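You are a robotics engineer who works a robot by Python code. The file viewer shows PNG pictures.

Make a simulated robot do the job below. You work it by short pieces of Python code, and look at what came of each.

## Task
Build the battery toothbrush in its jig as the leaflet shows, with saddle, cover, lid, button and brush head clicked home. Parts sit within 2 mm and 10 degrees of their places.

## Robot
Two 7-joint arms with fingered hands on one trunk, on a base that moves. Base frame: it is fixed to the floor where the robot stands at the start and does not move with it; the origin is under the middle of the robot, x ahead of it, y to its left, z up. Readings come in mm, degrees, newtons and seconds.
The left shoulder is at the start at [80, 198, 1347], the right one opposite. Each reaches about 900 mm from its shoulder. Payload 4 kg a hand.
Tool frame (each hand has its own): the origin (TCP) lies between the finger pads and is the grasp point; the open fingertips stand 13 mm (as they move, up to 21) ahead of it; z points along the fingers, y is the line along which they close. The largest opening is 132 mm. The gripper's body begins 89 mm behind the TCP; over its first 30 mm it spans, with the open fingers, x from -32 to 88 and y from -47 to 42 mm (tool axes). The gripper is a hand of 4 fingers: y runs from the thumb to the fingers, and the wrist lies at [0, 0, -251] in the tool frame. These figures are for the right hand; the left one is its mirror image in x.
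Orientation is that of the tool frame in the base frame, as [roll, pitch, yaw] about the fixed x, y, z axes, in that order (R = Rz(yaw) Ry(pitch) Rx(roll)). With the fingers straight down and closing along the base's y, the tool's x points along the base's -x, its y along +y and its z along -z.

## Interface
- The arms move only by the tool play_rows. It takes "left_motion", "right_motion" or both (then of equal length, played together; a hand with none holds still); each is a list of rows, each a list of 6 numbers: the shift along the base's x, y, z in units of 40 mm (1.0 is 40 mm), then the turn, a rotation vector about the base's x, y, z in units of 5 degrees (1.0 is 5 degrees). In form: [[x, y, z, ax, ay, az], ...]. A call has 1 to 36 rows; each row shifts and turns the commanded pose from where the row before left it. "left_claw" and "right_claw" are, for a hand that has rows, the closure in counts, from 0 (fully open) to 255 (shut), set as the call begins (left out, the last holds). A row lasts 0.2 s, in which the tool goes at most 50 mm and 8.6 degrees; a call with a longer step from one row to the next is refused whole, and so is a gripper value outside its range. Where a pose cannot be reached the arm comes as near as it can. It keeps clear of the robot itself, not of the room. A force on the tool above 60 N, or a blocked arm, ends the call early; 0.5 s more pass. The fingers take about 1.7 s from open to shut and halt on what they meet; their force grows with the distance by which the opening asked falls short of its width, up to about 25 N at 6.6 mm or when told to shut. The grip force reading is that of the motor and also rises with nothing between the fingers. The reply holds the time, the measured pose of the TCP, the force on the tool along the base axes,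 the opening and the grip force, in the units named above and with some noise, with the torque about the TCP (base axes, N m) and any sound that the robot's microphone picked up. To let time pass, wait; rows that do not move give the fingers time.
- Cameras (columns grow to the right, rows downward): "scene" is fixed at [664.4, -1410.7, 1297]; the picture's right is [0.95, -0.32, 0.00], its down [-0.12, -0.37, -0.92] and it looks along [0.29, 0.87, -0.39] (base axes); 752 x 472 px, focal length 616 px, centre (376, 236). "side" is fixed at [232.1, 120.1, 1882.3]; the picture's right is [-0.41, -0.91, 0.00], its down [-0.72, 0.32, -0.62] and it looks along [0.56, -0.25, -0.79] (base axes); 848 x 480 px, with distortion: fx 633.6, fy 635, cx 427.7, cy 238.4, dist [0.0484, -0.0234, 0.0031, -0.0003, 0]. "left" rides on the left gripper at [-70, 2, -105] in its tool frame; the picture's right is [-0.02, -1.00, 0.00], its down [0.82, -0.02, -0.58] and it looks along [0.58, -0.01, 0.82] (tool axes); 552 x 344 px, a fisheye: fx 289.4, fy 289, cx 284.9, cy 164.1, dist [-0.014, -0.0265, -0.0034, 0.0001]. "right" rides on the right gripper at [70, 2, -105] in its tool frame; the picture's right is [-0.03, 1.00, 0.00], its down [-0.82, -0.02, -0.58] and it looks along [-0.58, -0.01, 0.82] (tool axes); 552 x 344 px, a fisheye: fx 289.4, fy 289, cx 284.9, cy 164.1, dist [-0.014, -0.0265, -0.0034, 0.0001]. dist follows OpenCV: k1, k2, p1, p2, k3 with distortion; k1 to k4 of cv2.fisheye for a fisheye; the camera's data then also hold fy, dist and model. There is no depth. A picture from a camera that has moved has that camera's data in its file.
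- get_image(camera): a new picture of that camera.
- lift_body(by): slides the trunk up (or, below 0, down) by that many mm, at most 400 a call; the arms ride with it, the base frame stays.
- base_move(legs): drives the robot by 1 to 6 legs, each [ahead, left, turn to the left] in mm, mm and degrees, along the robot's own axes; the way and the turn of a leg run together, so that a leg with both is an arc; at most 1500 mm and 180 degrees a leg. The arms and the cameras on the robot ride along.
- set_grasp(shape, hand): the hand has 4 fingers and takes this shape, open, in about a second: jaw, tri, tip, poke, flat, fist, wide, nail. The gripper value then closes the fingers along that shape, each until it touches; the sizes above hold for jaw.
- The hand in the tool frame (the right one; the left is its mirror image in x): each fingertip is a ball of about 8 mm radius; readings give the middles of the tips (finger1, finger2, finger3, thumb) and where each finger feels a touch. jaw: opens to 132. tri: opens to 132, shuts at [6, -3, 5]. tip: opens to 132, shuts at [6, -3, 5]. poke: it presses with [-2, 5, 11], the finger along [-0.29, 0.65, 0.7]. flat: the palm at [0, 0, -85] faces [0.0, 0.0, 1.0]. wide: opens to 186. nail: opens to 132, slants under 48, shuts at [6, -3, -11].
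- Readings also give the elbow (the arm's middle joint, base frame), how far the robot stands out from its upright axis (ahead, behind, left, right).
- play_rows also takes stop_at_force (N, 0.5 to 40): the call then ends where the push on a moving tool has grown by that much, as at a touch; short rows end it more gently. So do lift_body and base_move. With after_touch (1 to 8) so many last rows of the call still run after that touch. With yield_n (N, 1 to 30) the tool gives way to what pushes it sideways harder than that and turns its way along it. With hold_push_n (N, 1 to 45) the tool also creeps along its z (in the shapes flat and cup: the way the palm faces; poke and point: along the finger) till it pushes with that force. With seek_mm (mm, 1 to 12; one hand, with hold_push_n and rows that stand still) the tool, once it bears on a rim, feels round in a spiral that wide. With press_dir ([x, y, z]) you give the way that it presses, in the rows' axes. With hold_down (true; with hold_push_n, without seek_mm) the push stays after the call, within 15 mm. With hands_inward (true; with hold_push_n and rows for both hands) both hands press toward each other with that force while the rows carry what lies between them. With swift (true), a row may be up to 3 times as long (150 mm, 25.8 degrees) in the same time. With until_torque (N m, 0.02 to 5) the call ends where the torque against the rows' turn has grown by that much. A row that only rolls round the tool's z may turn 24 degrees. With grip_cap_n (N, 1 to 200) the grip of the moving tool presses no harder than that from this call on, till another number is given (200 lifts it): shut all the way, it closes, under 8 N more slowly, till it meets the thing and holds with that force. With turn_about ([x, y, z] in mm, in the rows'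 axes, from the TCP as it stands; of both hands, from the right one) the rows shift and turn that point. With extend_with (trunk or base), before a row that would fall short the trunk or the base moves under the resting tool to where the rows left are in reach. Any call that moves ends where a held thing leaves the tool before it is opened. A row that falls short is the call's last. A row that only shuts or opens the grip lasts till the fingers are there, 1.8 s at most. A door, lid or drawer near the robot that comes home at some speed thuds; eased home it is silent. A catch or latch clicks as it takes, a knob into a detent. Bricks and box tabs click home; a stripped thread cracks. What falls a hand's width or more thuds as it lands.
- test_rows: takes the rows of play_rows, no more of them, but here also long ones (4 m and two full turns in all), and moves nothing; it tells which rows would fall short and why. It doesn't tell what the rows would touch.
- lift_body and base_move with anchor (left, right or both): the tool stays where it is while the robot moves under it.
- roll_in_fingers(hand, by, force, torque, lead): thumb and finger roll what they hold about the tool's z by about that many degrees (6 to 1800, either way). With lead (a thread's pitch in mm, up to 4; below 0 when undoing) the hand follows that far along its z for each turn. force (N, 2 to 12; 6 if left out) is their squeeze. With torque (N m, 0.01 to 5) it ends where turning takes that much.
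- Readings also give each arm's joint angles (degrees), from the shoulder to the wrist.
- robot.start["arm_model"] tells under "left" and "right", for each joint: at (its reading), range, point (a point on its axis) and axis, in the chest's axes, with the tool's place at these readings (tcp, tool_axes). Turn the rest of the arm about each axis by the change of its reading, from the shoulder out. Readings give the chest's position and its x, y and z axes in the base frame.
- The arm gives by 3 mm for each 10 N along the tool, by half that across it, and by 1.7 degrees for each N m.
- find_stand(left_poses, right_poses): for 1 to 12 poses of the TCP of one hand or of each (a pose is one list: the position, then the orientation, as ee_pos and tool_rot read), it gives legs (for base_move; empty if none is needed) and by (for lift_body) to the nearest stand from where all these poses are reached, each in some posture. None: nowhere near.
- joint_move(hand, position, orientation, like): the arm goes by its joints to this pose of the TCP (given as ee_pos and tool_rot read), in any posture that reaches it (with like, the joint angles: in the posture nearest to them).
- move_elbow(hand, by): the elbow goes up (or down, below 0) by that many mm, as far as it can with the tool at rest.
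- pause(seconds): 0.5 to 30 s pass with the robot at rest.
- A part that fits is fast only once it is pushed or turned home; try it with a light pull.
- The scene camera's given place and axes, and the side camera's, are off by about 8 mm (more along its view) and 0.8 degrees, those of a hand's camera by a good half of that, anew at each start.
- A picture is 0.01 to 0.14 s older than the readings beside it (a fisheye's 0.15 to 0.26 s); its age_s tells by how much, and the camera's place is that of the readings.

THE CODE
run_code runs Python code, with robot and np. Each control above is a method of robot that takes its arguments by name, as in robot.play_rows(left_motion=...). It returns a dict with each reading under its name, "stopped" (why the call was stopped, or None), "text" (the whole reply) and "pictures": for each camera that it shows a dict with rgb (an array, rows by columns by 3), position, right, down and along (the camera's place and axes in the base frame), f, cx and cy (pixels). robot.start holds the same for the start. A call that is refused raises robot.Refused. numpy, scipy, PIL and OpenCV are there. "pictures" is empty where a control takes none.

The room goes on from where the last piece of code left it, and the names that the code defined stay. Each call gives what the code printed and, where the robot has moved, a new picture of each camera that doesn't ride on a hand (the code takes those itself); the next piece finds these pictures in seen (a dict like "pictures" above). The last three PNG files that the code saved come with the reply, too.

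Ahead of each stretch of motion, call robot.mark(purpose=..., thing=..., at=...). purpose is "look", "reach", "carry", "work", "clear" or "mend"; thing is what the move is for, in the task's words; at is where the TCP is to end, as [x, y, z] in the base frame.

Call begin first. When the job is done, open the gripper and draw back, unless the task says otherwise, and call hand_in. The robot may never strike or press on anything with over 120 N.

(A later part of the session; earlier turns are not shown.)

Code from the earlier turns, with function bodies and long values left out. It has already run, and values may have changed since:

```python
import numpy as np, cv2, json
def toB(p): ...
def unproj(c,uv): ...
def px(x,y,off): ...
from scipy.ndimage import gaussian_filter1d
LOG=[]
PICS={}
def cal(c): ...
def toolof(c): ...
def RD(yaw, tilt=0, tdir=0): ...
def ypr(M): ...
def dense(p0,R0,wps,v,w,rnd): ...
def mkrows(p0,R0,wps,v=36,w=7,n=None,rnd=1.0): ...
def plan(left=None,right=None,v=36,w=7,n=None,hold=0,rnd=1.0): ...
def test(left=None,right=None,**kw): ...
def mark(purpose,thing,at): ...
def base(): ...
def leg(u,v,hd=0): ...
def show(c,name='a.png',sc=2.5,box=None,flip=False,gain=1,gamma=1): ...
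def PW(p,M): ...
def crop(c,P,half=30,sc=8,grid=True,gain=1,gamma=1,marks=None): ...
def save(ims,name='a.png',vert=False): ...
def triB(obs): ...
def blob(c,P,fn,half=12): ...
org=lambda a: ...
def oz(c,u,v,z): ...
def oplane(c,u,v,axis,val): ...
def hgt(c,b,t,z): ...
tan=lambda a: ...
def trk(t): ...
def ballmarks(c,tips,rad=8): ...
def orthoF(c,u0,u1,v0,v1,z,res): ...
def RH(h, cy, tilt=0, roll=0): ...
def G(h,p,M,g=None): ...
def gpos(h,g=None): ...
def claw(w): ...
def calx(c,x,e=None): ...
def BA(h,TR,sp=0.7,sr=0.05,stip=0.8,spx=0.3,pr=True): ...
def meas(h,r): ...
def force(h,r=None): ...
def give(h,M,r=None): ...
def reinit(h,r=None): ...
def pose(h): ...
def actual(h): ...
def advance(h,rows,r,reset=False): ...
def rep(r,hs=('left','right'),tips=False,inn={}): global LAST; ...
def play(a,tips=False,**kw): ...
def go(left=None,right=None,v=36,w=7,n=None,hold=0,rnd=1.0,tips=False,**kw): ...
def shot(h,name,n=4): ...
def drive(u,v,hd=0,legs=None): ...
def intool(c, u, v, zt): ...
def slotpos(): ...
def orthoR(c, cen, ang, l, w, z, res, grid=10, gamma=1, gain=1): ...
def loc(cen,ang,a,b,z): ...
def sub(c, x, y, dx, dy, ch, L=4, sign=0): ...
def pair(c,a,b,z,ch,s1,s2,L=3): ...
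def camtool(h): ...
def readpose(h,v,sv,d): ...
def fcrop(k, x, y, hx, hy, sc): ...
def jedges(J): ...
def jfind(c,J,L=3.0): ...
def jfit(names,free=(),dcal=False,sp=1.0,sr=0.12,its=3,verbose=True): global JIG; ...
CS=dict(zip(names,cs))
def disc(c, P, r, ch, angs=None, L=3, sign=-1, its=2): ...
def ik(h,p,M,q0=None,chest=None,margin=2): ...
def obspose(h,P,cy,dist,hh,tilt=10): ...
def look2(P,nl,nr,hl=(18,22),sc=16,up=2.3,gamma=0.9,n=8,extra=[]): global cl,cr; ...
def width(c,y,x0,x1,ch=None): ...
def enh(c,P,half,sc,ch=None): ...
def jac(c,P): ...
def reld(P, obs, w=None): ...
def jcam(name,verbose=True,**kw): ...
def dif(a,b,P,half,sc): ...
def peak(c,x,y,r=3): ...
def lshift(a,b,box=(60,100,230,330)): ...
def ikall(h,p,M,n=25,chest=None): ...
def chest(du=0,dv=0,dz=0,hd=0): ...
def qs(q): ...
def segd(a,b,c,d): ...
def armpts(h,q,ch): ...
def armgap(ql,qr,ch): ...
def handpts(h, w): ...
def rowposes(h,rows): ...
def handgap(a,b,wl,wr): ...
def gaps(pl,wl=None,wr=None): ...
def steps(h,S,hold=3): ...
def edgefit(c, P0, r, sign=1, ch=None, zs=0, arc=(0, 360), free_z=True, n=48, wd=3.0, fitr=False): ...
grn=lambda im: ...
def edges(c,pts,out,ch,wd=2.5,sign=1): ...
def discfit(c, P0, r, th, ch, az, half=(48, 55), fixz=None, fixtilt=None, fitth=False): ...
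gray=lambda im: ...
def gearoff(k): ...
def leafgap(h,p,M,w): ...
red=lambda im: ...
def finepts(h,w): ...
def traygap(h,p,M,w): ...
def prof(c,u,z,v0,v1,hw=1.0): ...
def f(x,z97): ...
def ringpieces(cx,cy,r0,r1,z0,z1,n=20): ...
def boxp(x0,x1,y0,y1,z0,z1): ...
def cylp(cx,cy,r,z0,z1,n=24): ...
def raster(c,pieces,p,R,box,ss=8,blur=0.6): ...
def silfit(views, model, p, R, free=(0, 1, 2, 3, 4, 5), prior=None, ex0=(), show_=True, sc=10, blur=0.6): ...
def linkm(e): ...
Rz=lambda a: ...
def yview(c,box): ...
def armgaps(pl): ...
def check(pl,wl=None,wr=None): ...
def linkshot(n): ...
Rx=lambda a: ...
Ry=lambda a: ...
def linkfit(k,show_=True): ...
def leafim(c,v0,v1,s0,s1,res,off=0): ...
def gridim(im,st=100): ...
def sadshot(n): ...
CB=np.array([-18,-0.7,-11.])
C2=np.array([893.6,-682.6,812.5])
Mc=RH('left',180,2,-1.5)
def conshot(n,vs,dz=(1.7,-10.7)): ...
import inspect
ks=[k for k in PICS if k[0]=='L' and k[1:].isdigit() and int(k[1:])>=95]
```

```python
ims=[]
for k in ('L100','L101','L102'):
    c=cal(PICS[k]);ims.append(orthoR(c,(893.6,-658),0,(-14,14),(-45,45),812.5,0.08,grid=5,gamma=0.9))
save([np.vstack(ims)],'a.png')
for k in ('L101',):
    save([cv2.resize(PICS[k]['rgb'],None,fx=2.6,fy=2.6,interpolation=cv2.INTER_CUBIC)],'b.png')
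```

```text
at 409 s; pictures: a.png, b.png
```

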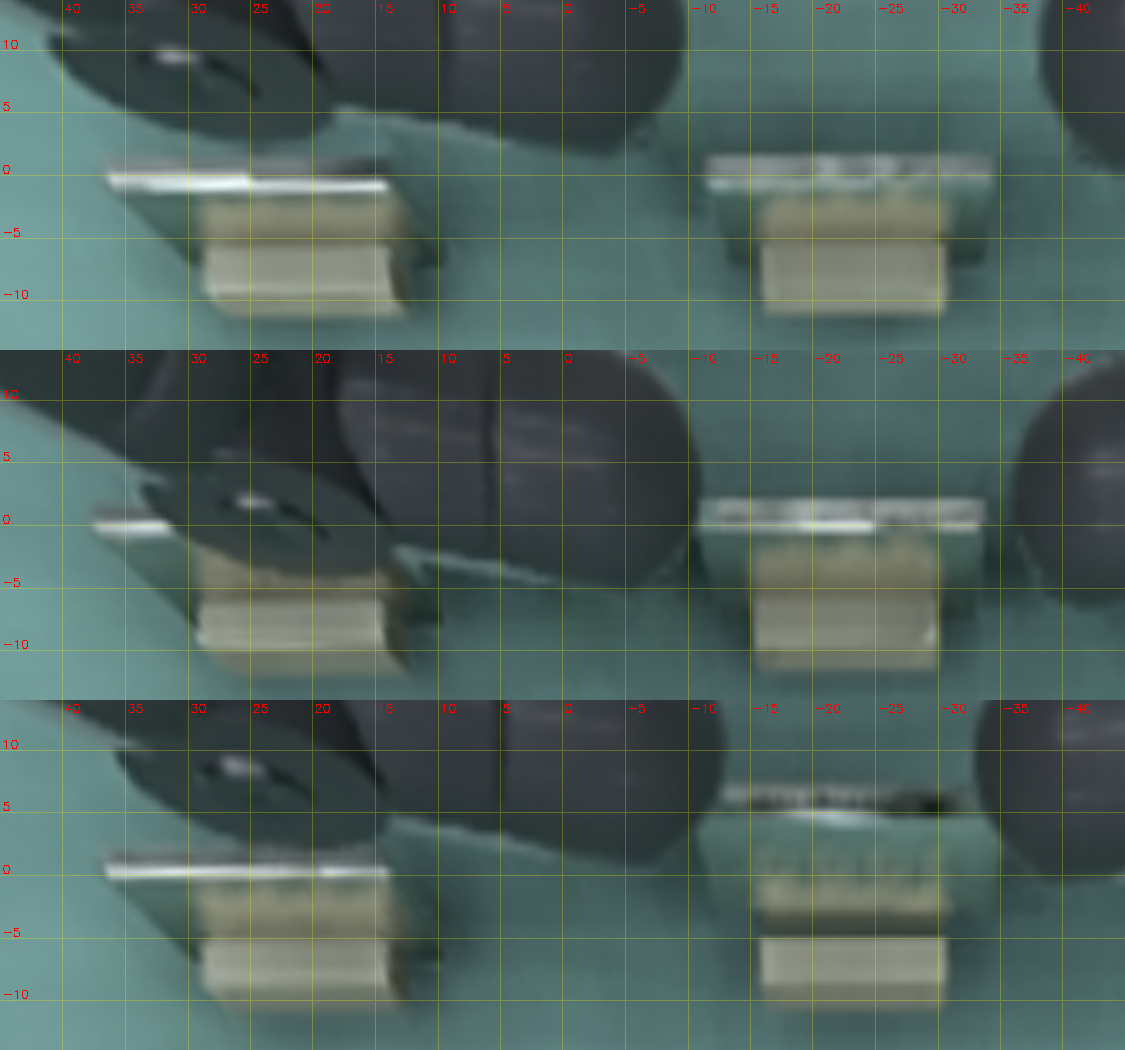

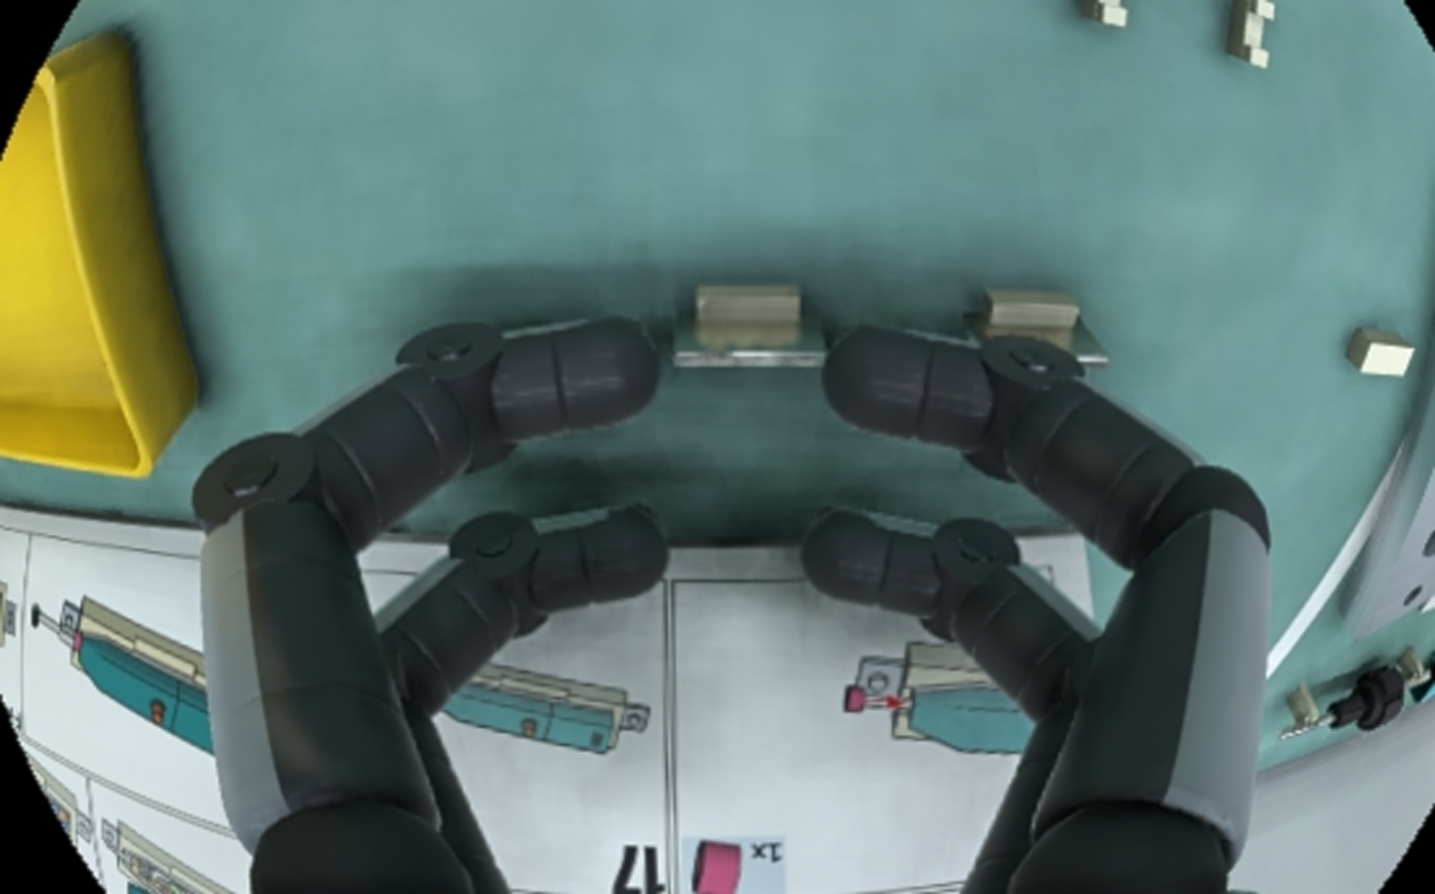

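```python
Mc3=RH('left',180,15,0)
C3=np.array([893.9,-633.0,812.5])
tgt=G('left',C3+[0,0,5.8+13],Mc3,CB)
mid=G('left',(825,-685,868),RH('left',135,9))
pl=plan(left=[mid,(tgt[0]+[0,0,8],Mc3),tgt],hold=2)
check(pl);print(ypr(Mc3))
```

```text
18 rows; every row is in reach
 hands 167 arms (264, '  -8    1   25   88  135  123   55', '   4    7   28   75  123  140  120')
  left tray 34.4 leaf 23
[-0. 15. -0.]
at 409 s; pictures: scene, side
```

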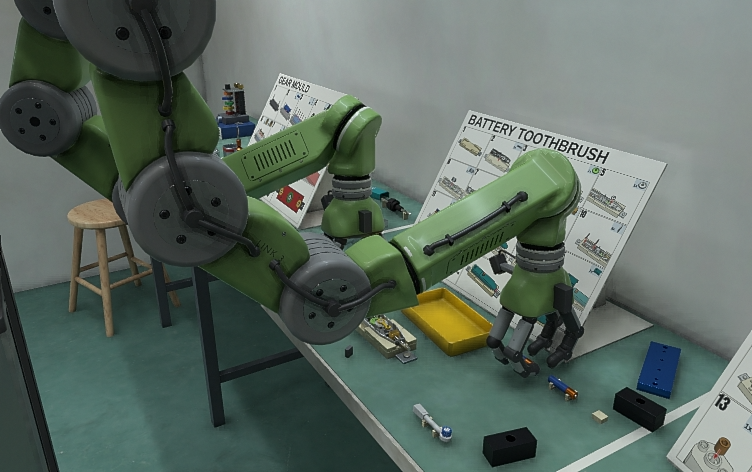

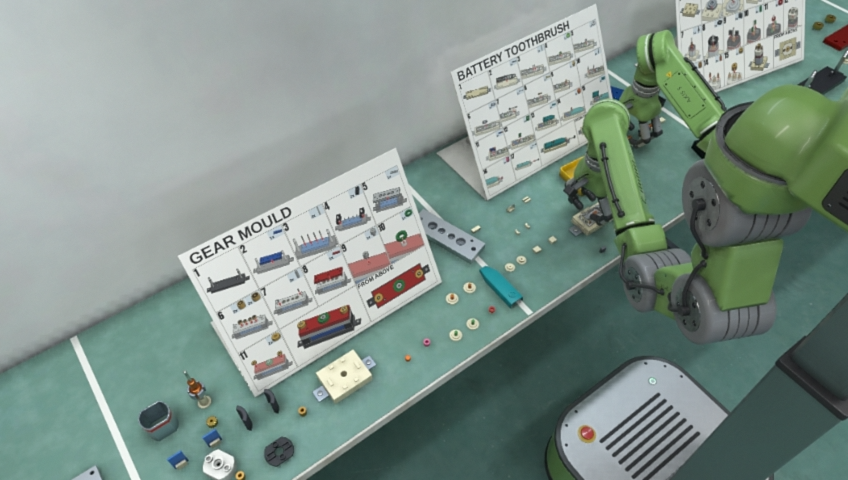

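```python
mark('reach','contact plate',G('left',C3+[0,0,5.8],Mc3,CB)[0])
play(pl)
c=shot('left','L118',8);c=cal(PICS['L118'])
def pickview(n,cen,ang,l,w,zs,res=0.06):
    shot(n[0]=='L' and 'left' or 'right',n,8);c=cal(PICS[n]);h=c['cam']
    p,M=camtool(c) if False else (None,None)
    save([orthoR(c,cen,ang,l,w,z,res,grid=5,gamma=0.9) for z in zs],'a.png')
    save([cv2.resize(c['rgb'],None,fx=2.6,fy=2.6,interpolation=cv2.INTER_CUBIC)],'b.png');return c
save([orthoR(c,C3[:2],0,(-14,14),(-22,22),z,0.06,grid=5,gamma=0.9) for z in (812.5,gpos('left',CB)[2])],'a.png')
save([cv2.resize(c['rgb'],None,fx=2.6,fy=2.6,interpolation=cv2.INTER_CUBIC)],'b.png')
print(gpos('left',CB));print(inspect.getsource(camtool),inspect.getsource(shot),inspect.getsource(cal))
```

```text
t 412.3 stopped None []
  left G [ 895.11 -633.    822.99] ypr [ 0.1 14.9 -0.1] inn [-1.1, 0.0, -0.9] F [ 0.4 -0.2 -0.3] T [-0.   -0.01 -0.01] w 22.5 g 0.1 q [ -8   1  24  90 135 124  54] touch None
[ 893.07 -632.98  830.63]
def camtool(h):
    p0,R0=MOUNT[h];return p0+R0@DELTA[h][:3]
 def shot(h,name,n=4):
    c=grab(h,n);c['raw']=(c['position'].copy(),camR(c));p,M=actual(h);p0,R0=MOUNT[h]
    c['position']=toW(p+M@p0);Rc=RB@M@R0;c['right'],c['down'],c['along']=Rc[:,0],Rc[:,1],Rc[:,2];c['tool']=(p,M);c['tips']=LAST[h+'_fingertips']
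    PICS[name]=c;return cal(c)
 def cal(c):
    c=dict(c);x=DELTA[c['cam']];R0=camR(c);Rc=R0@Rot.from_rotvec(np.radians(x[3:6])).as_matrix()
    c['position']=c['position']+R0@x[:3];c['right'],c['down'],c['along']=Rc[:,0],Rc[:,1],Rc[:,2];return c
at 412 s; pictures: scene, side, a.png, b.png
```

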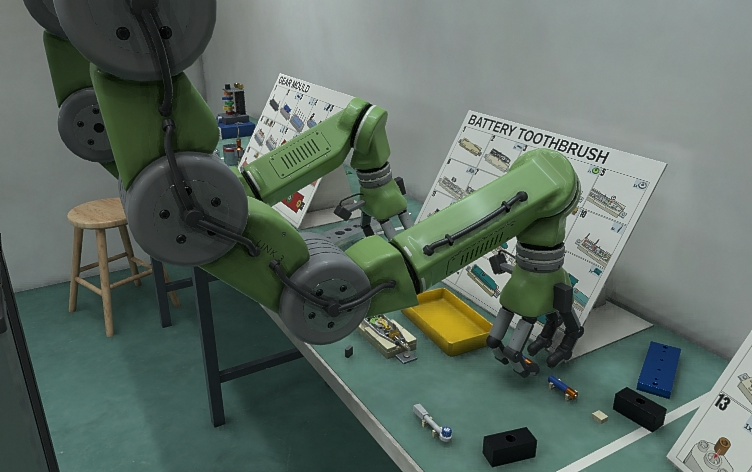

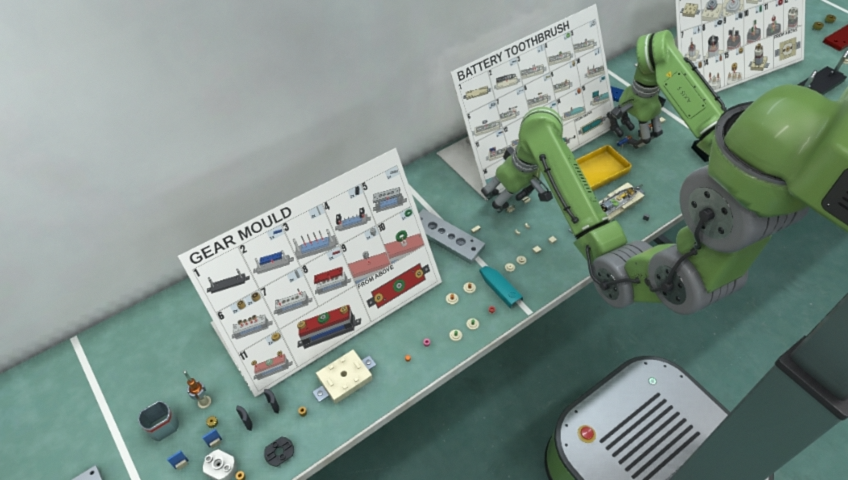

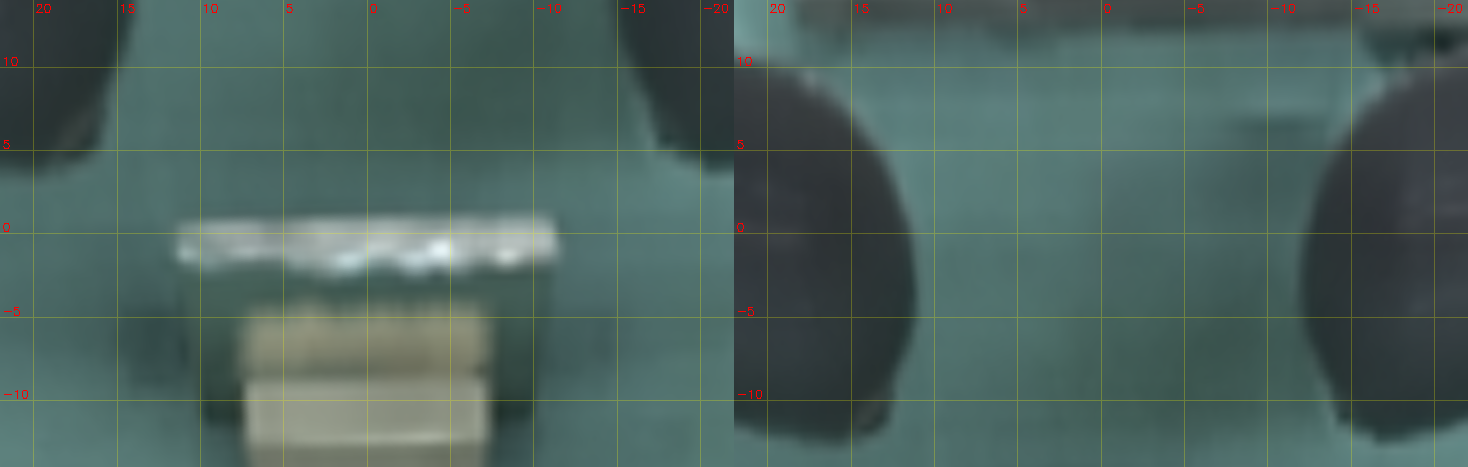

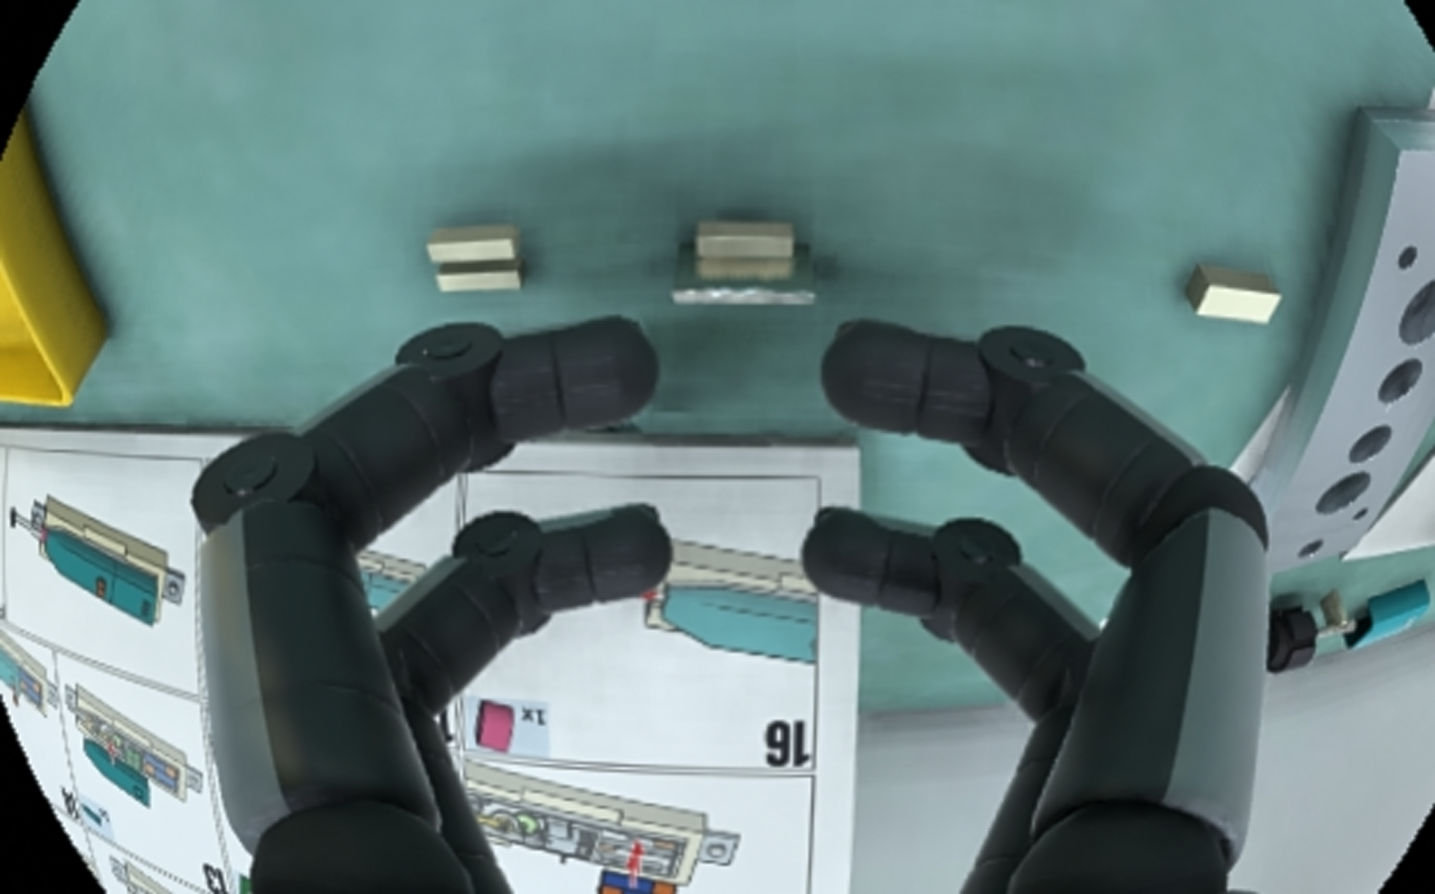

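```python
Mc3=RH('left',180,15,-1.2);print(ypr(Mc3))
C3=np.array([893.5,-632.6,812.5])
go(left=[G('left',C3+[0,0,5.9],Mc3,CB)],v=4,hold=2)
c=shot('left','L119',8)
save([orthoR(c,C3[:2],0,(-14,14),(-22,22),z,0.06,grid=5,gamma=0.9) for z in (812.5,gpos('left',CB)[2])],'a.png')
print(gpos('left',CB))
```

```text
[-0.32 15.    1.16]
t 414.0 stopped None []
  left G [ 896.08 -632.52  810.87] ypr [-0.3 15.1  1.2] inn [1.2, -0.2, 0.3] F [ 0.1 -0.2 -0.1] T [-0.01 -0.02 -0.01] w 22.5 g 0.0 q [ -9   2  22  89 135 121  56] touch None
[ 894.02 -632.69  818.5 ]
at 414 s; pictures: scene, side, a.png
```

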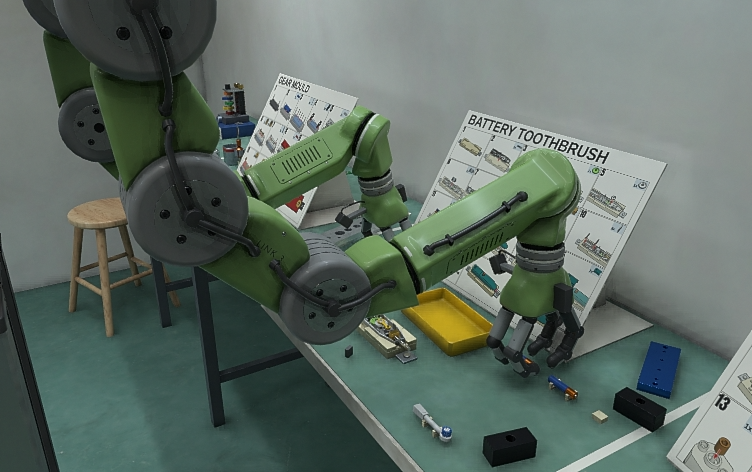

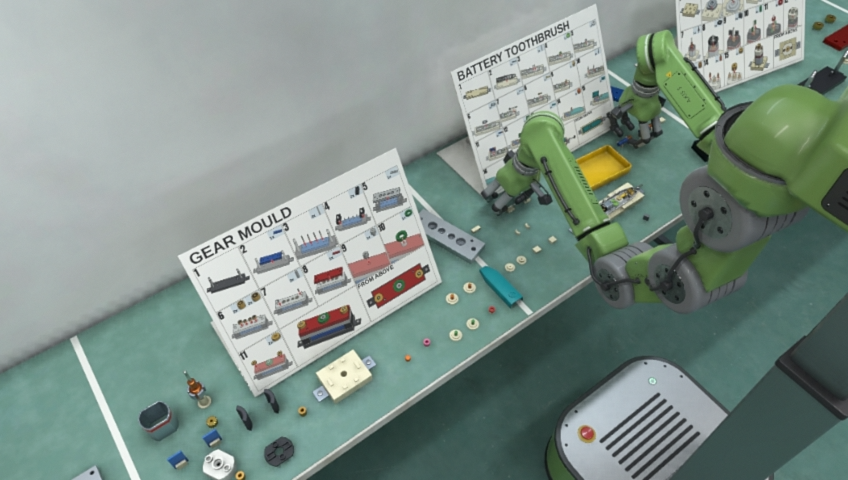

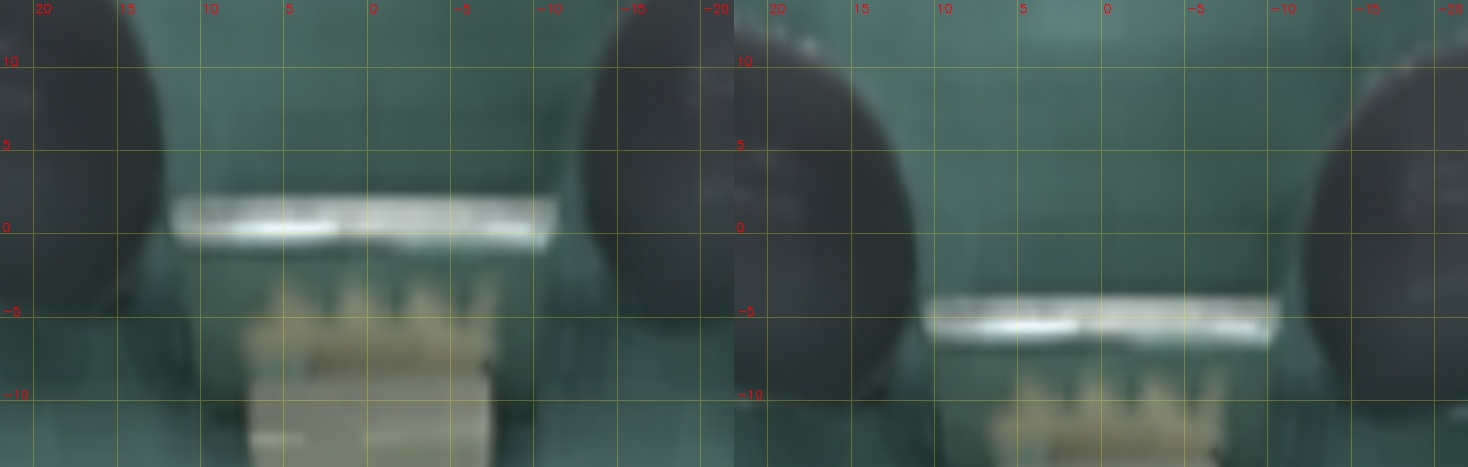

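```python
def prof_ends(c,cen,z,ang,a0,a1,half=16,res=0.02):
    im=orthoR(c,cen,ang,(a0,a1),(-half,half),z,res,grid=0).astype(float).mean(2).mean(0)
    b=half-np.arange(len(im))*res;g=gaussian_filter1d(im,4,order=1)
    iL=np.argmax(np.where((b>9)&(b<13),g,-1e9));iR=np.argmin(np.where((b<-9)&(b>-13),g,1e9))
    return b[iL],b[iR],b[iL]-b[iR]
for k,cen,a in (('L100',(893.6,-680.5),(-0.6,1.2)),('L101',(893.6,-680.2),(0,1.8)),('L118',(893.9,-633),(-1.4,0.4)),('L119',(893.5,-632.6),(0,1.8))):
    c=cal(PICS[k]);p,M=c['tool'];print(k,prof_ends(c,cen,812.5,0,*a),(p+M@CB).round(2),ypr(M))
```

```text
L100 (np.float64(11.08), np.float64(-11.780000000000001), np.float64(22.86)) [ 893.  -682.3  831.9] [-0.09  1.81  1.34]
L101 (np.float64(11.34), np.float64(-11.440000000000001), np.float64(22.78)) [ 893.7  -681.48  818.51] [-0.11  2.1   1.51]
L118 (np.float64(11.399999999999999), np.float64(-11.400000000000002), np.float64(22.8)) [ 893.07 -632.98  830.63] [ 0.1  14.93 -0.15]
L119 (np.float64(11.7), np.float64(-11.36), np.float64(23.06)) [ 894.02 -632.69  818.5 ] [-0.35 15.06  1.22]
at 414 s; pictures: none, as the robot has not moved
```

```python
play(steps('left',[],5),left_claw=255,grip_cap_n=7,tips=True)
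mark('carry','contact plate',(764.6,-780,834))
play(steps('left',[[0,0,2],[0,0,3],[0,0,5]],2),tips=True)
c=shot('left','L120',8);g=gpos('left',CB);print(g)
save([orthoR(c,g[:2],0,(-16,12),(-22,22),z,0.06,grid=5,gamma=0.9) for z in (g[2]-5.3,g[2]-17.7)],'a.png')
print(prof_ends(c,g[:2],g[2]-5.3,0,-0.8,0.8))
```

```text
t 415.7 stopped None []
  left G [ 896.08 -632.52  810.87] ypr [-0.3 15.1  1.2] inn [-0.0, -0.2, 1.2] F [-0.   0.3  0.8] T [-0.    0.03  0.03] w 8.2 g 5.2 q [ -9   2  22  89 135 121  56] touch [[-21.4, 10.9, -4.7], None, None, [-20.6, -10.8, -3.2]]
   tips [[-17.3, 17.0, -11.8], [17.6, 6.0, -11.1], [18.7, -6.1, -11.3], [-18.4, -15.6, -11.1]]
t 416.9 stopped None []
  left G [ 895.88 -632.68  821.13] ypr [-0.3 15.1  1.2] inn [-0.6, -0.5, 0.9] F [-0.5  0.2 -0.1] T [0.01 0.01 0.  ] w 6.5 g 3.4 q [ -9   2  23  90 134 123  55] touch [[-20.8, 12.2, -3.2], None, None, [-20.9, -11.4, -2.7]]
   tips [[-18.0, 16.7, -10.0], [18.1, 6.2, -10.2], [18.2, -5.8, -9.8], [-18.8, -15.9, -10.5]]
[ 893.83 -632.85  828.76]
(np.float64(9.02), np.float64(-9.64), np.float64(18.66))
at 417 s; pictures: scene, side, a.png
```

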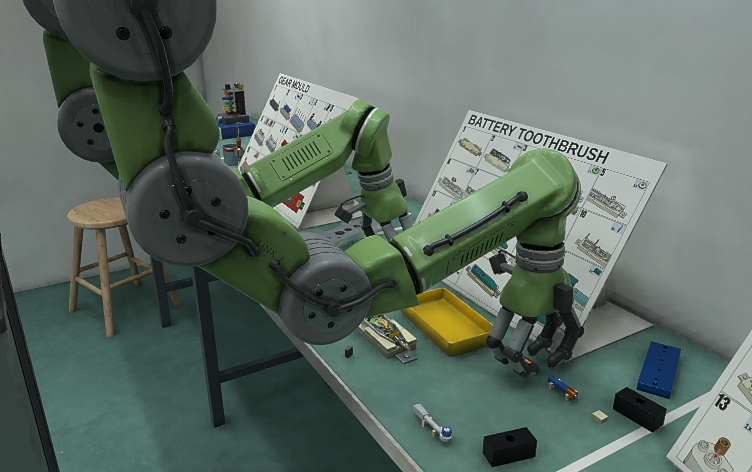

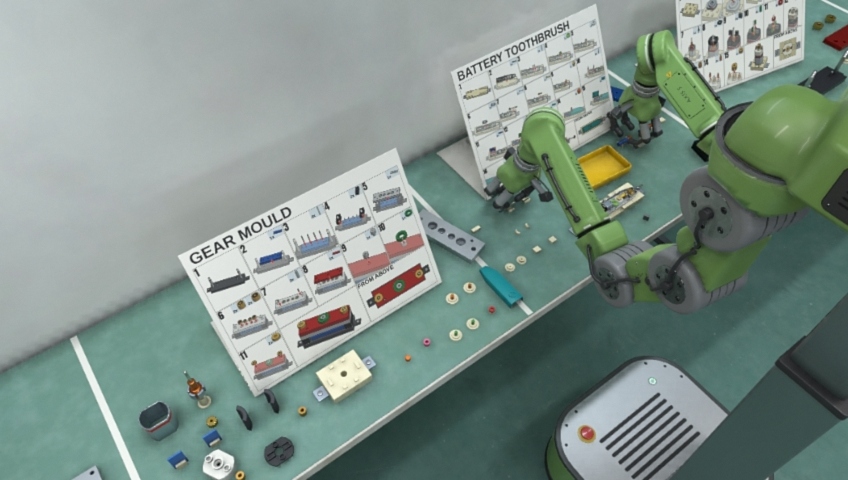

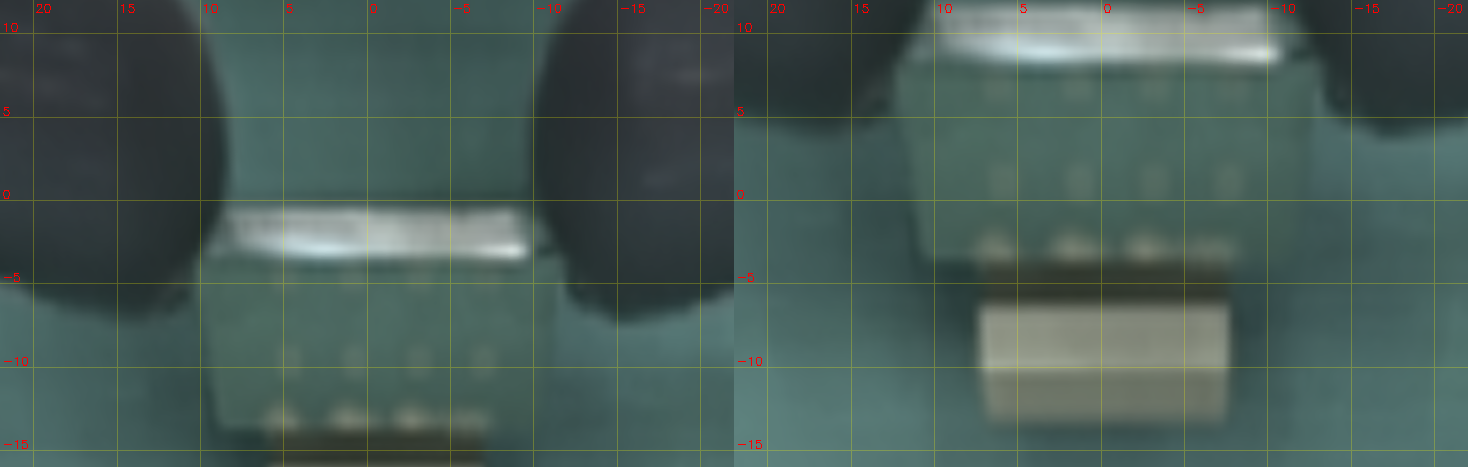

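```python
Mc4=RH('left',90,15,-1.2);print(ypr(Mc4))
tgt=G('left',(764.6,-780.0,846),Mc4,CB)
pl=plan(left=[G('left',(885,-642,850),RH('left',172,15,-1.2),CB),G('left',(825,-712,872),RH('left',130,15,-1.2),CB),(tgt[0]+[0,0,9],Mc4),tgt],hold=3)
check(pl)
r=robot.pause(seconds=0.5);print(r['left_grip_force'],r['left_width'])
```

```text
[-90.32   1.16 -15.  ]
19 rows; every row is in reach
 hands 128 arms (239, ' -28  -15   39   93  141  138  -20', '   5    7   28   75  123  140  120')
  left tray 28.2 leaf 27
3.3 6.5
at 417 s; pictures: scene, side
```

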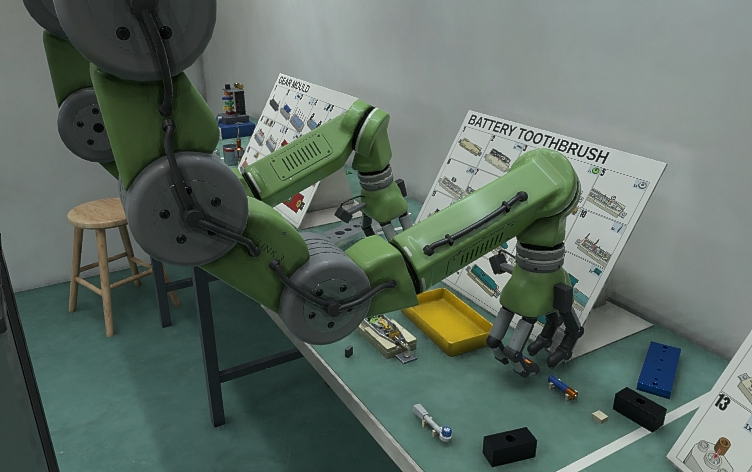

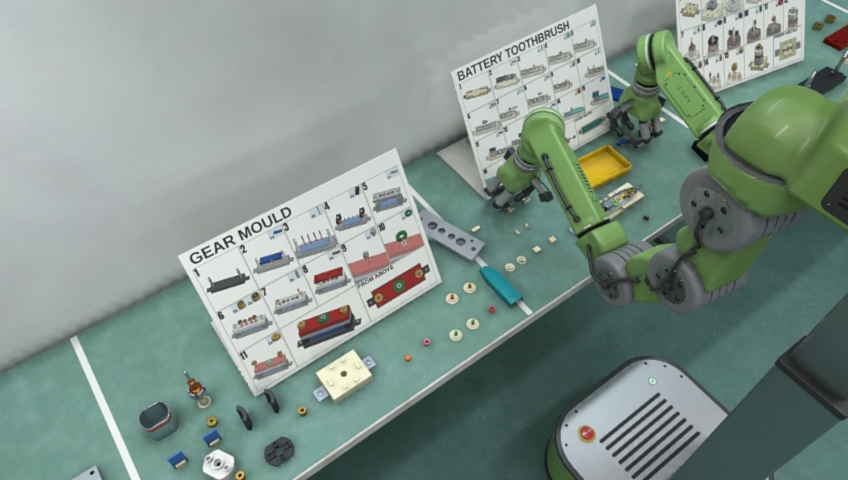

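```python
play(pl,tips=True)
def conshot2(n,vs=-781,dz=(-7.0,-19.4)):
    shot('left',n,8);c=jcam(n);p,M=c['tool'];g=p+M@CB;print(g,ypr(M),toB(c['position']))
    save([orthoR(c,(764.6,vs),90,(-14,14),(-19,19),z,0.06,grid=5,gamma=0.8) for z in (g[2]+dz[0],g[2]+dz[1],822)],'a.png')
    save([cv2.resize(c['rgb'],None,fx=2.6,fy=2.6,interpolation=cv2.INTER_CUBIC)],'b.png');return c
c=conshot2('L121')
```

```text
t 421.3 stopped None []
  left G [ 764.28 -782.27  838.75] ypr [-90.5   0.9 -15.2] inn [-0.7, -0.3, 0.6] F [ 0.3 -0.1  0.3] T [0.02 0.04 0.02] w 6.5 g 3.3 q [-28 -15  39  94 139 141 -22] touch [[-20.8, 11.8, -3.6], None, None, [-21.7, -10.4, -3.9]]
   tips [[-18.0, 16.7, -10.0], [18.1, 6.2, -10.2], [18.2, -5.8, -9.8], [-18.8, -15.9, -10.5]]
L121 n 44 rms 0.2 dp [-0.23  0.36  0.99] dr [-0.09 -0.3  -0.07]
[ 764.23 -779.95  847.49] [-90.65   1.15 -15.3 ] [ 762.02 -701.13  921.26]
at 421 s; pictures: scene, side, a.png, b.png
```

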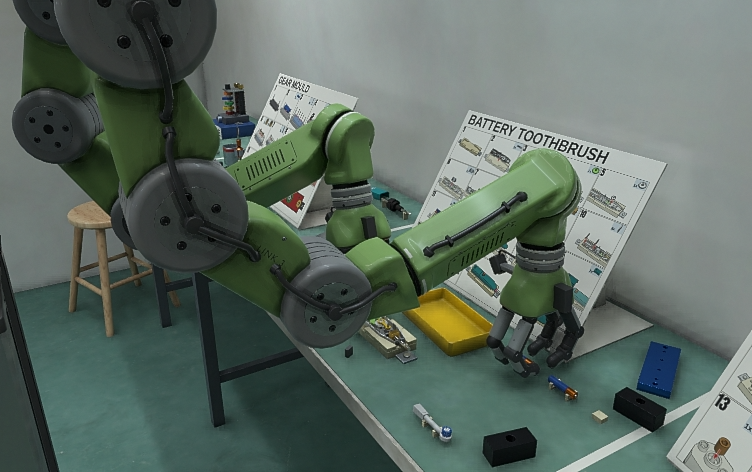

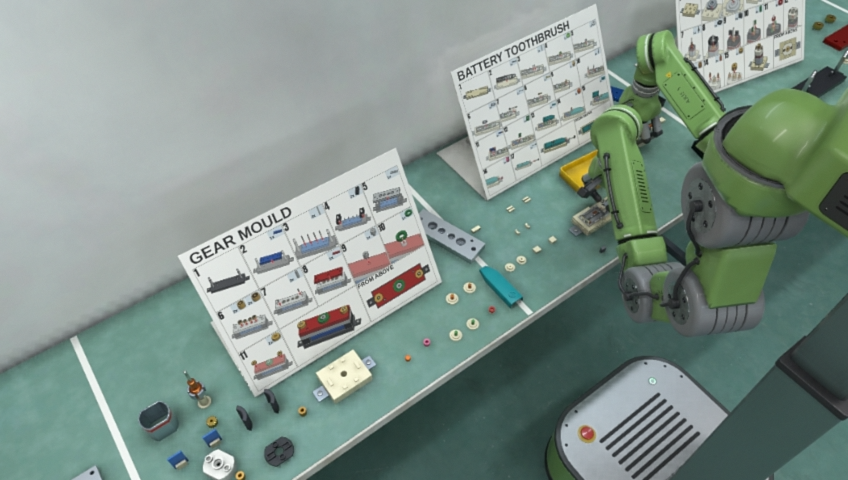

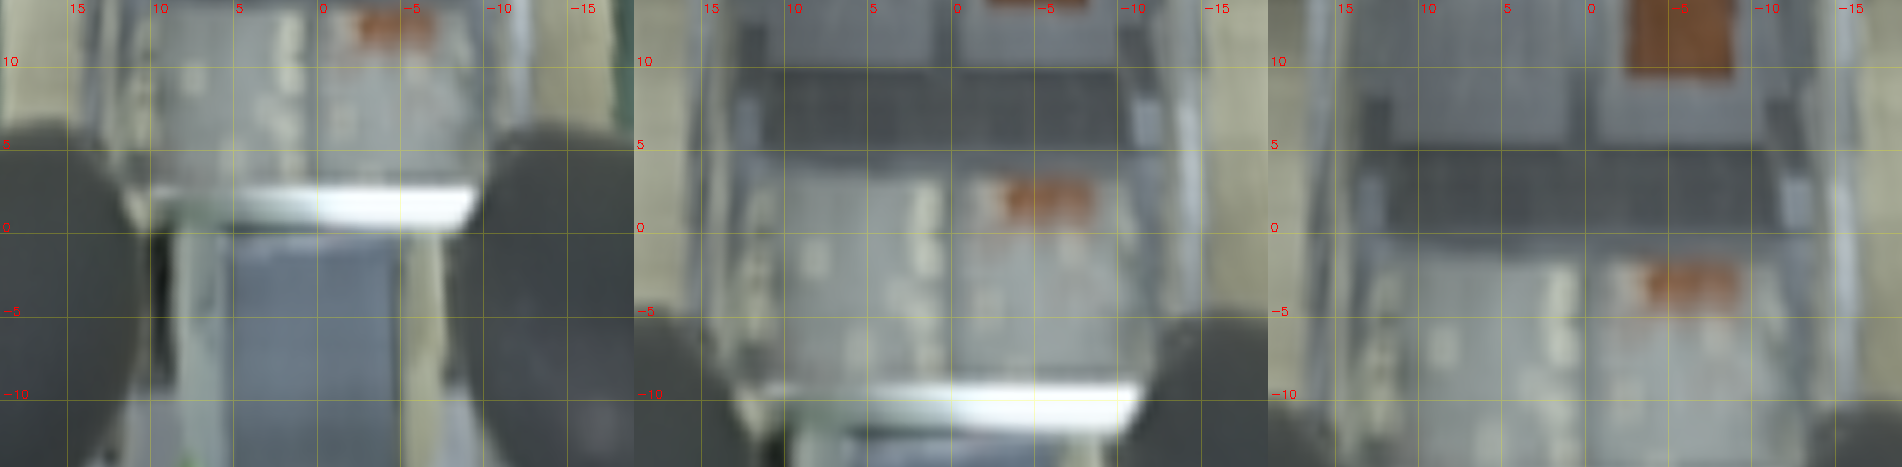

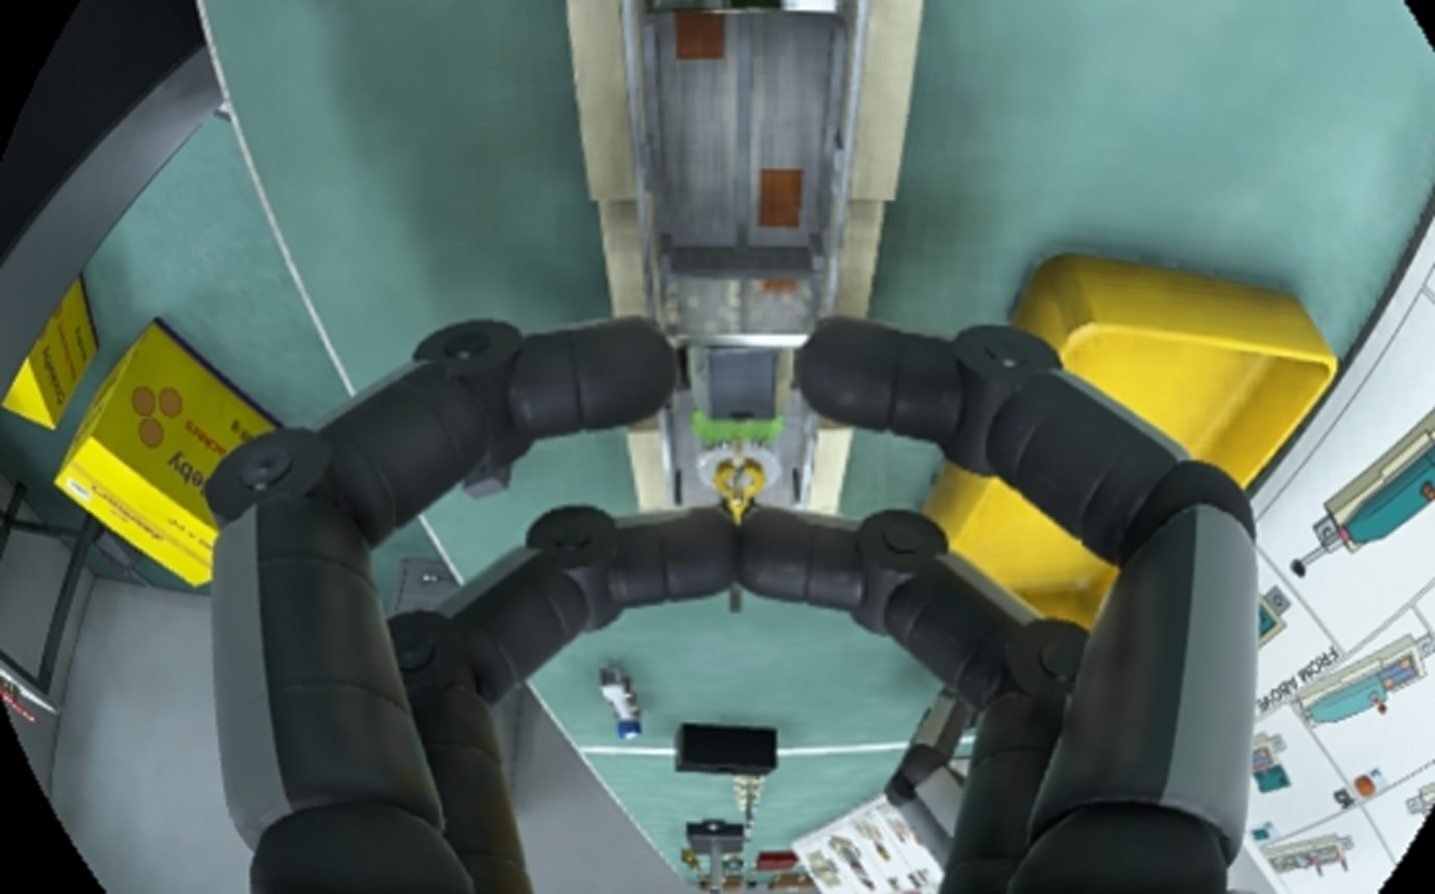

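```python
c=CS['L121'];c2=CS['L117']
def enh2(im,lo=2,hi=98):
    a,b=np.percentile(im,(lo,hi));return np.clip((im.astype(float)-a)/(b-a)*255,0,255).astype(np.uint8)
save([enh2(orthoR(x,(764.6,-781),90,(-10,14),(-18,18),822,0.04,grid=0),1,90) for x in (c,c2)],'a.png')
save([orthoR(x,(764.6,-781),90,(-10,14),(-18,18),822,0.04,grid=2,gamma=0.7) for x in (c,c2)],'b.png')
print(toB(c2['position']),list(CS.keys()))
```

```text
[ 770.25 -665.5   935.09] ['R13', 'R14', 'R15', 'R16', 'R17', 'R18', 'L10', 'L11', 'L12', 'L13', 'L23', 'R19', 'L24', 'R20', 'L25', 'R21', 'L26', 'R22', 'L27', 'R23', 'L28', 'R24', 'L29', 'R25', 'L33', 'R26', 'L34', 'R27', 'L35', 'R28', 'L36', 'R29', 'L37', 'R30', 'L38', 'R31', 'L39', 'R32', 'L40', 'R33', 'L41', 'R34', 'L42', 'R35', 'L50', 'R41', 'L51', 'R42', 'L52', 'R43', 'L53', 'R44', 'L54', 'R45', 'L55', 'R46', 'R47', 'L60', 'R48', 'L61', 'R49', 'L62', 'R50', 'L63', 'R51', 'L64', 'R52', 'L65', 'R53', 'R54', 'L72', 'L73', 'L74', 'L75', 'R57', 'R58', 'R59', 'R60', 'R61', 'R62', 'R63', 'R66', 'L83', 'R67', 'L84', 'R68', 'L85', 'R69', 'L86', 'R70', 'R74', 'R75', 'R76', 'R77', 'R78', 'R79', 'L92', 'L93', 'L94', 'L95', 'L96', 'L97', 'R86', 'R87', 'R88', 'R89', 'R90', 'R91', 'R92', 'R93', 'R94', 'R95', 'R96', 'R97', 'R98', 'R99', 'R103', 'R104', 'L103', 'L104', 'L105', 'L106', 'L107', 'L108', 'L109', 'L110', 'L111', 'L112', 'L113', 'L114', 'L115', 'L116', 'L117', 'L121']
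at 421 s; pictures: a.png, b.png
```

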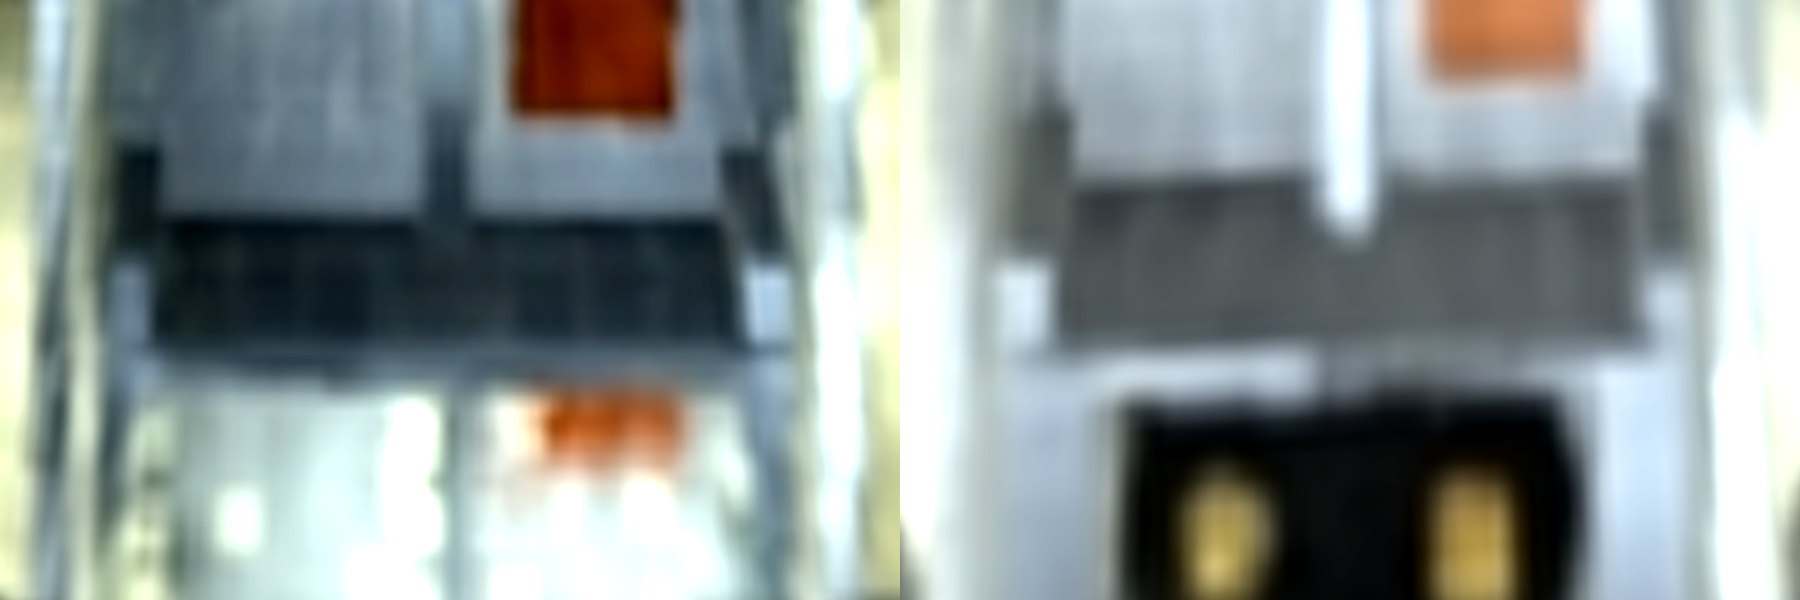

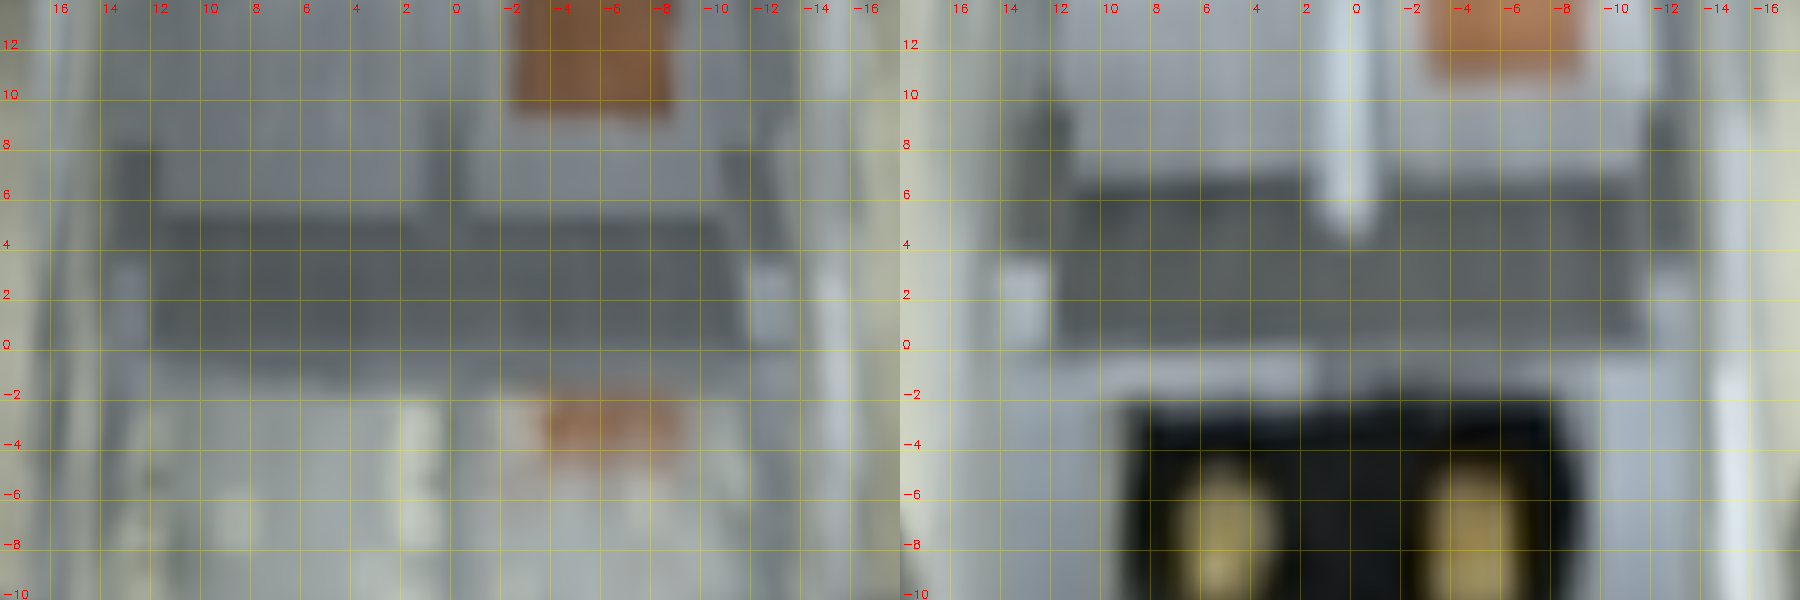

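```python
play(steps('left',[[0.5,0,-1.2],[0.3,0,-1.2],[0,0,-1.2],[0,0,-0.9]],3))
c=conshot2('L122')
save([orthoR(c,(764.6,-781),90,(-10,12),(-18,18),z,0.04,grid=2,gamma=0.7) for z in (822,(c['tool'][0]+c['tool'][1]@CB)[2]-19.4)],'b.png')
```

```text
t 422.8 stopped None []
  left G [ 764.84 -781.99  834.23] ypr [-90.5   0.8 -15.2] inn [-0.6, 0.6, -0.0] F [ 0.2  0.1 -0. ] T [-0.   -0.01  0.01] w 6.5 g 2.4 q [-27 -15  38  94 140 140 -22] touch [[-20.7, 12.1, -2.6], None, None, [-21.5, -10.9, -2.9]]
L122 n 40 rms 0.18 dp [-0.07  1.11  0.54] dr [-0.15  0.04  0.02]
[ 764.62 -779.    842.6 ] [-90.47   0.81 -15.39] [ 762.78 -700.07  916.26]
at 423 s; pictures: scene, side, a.png, b.png
```

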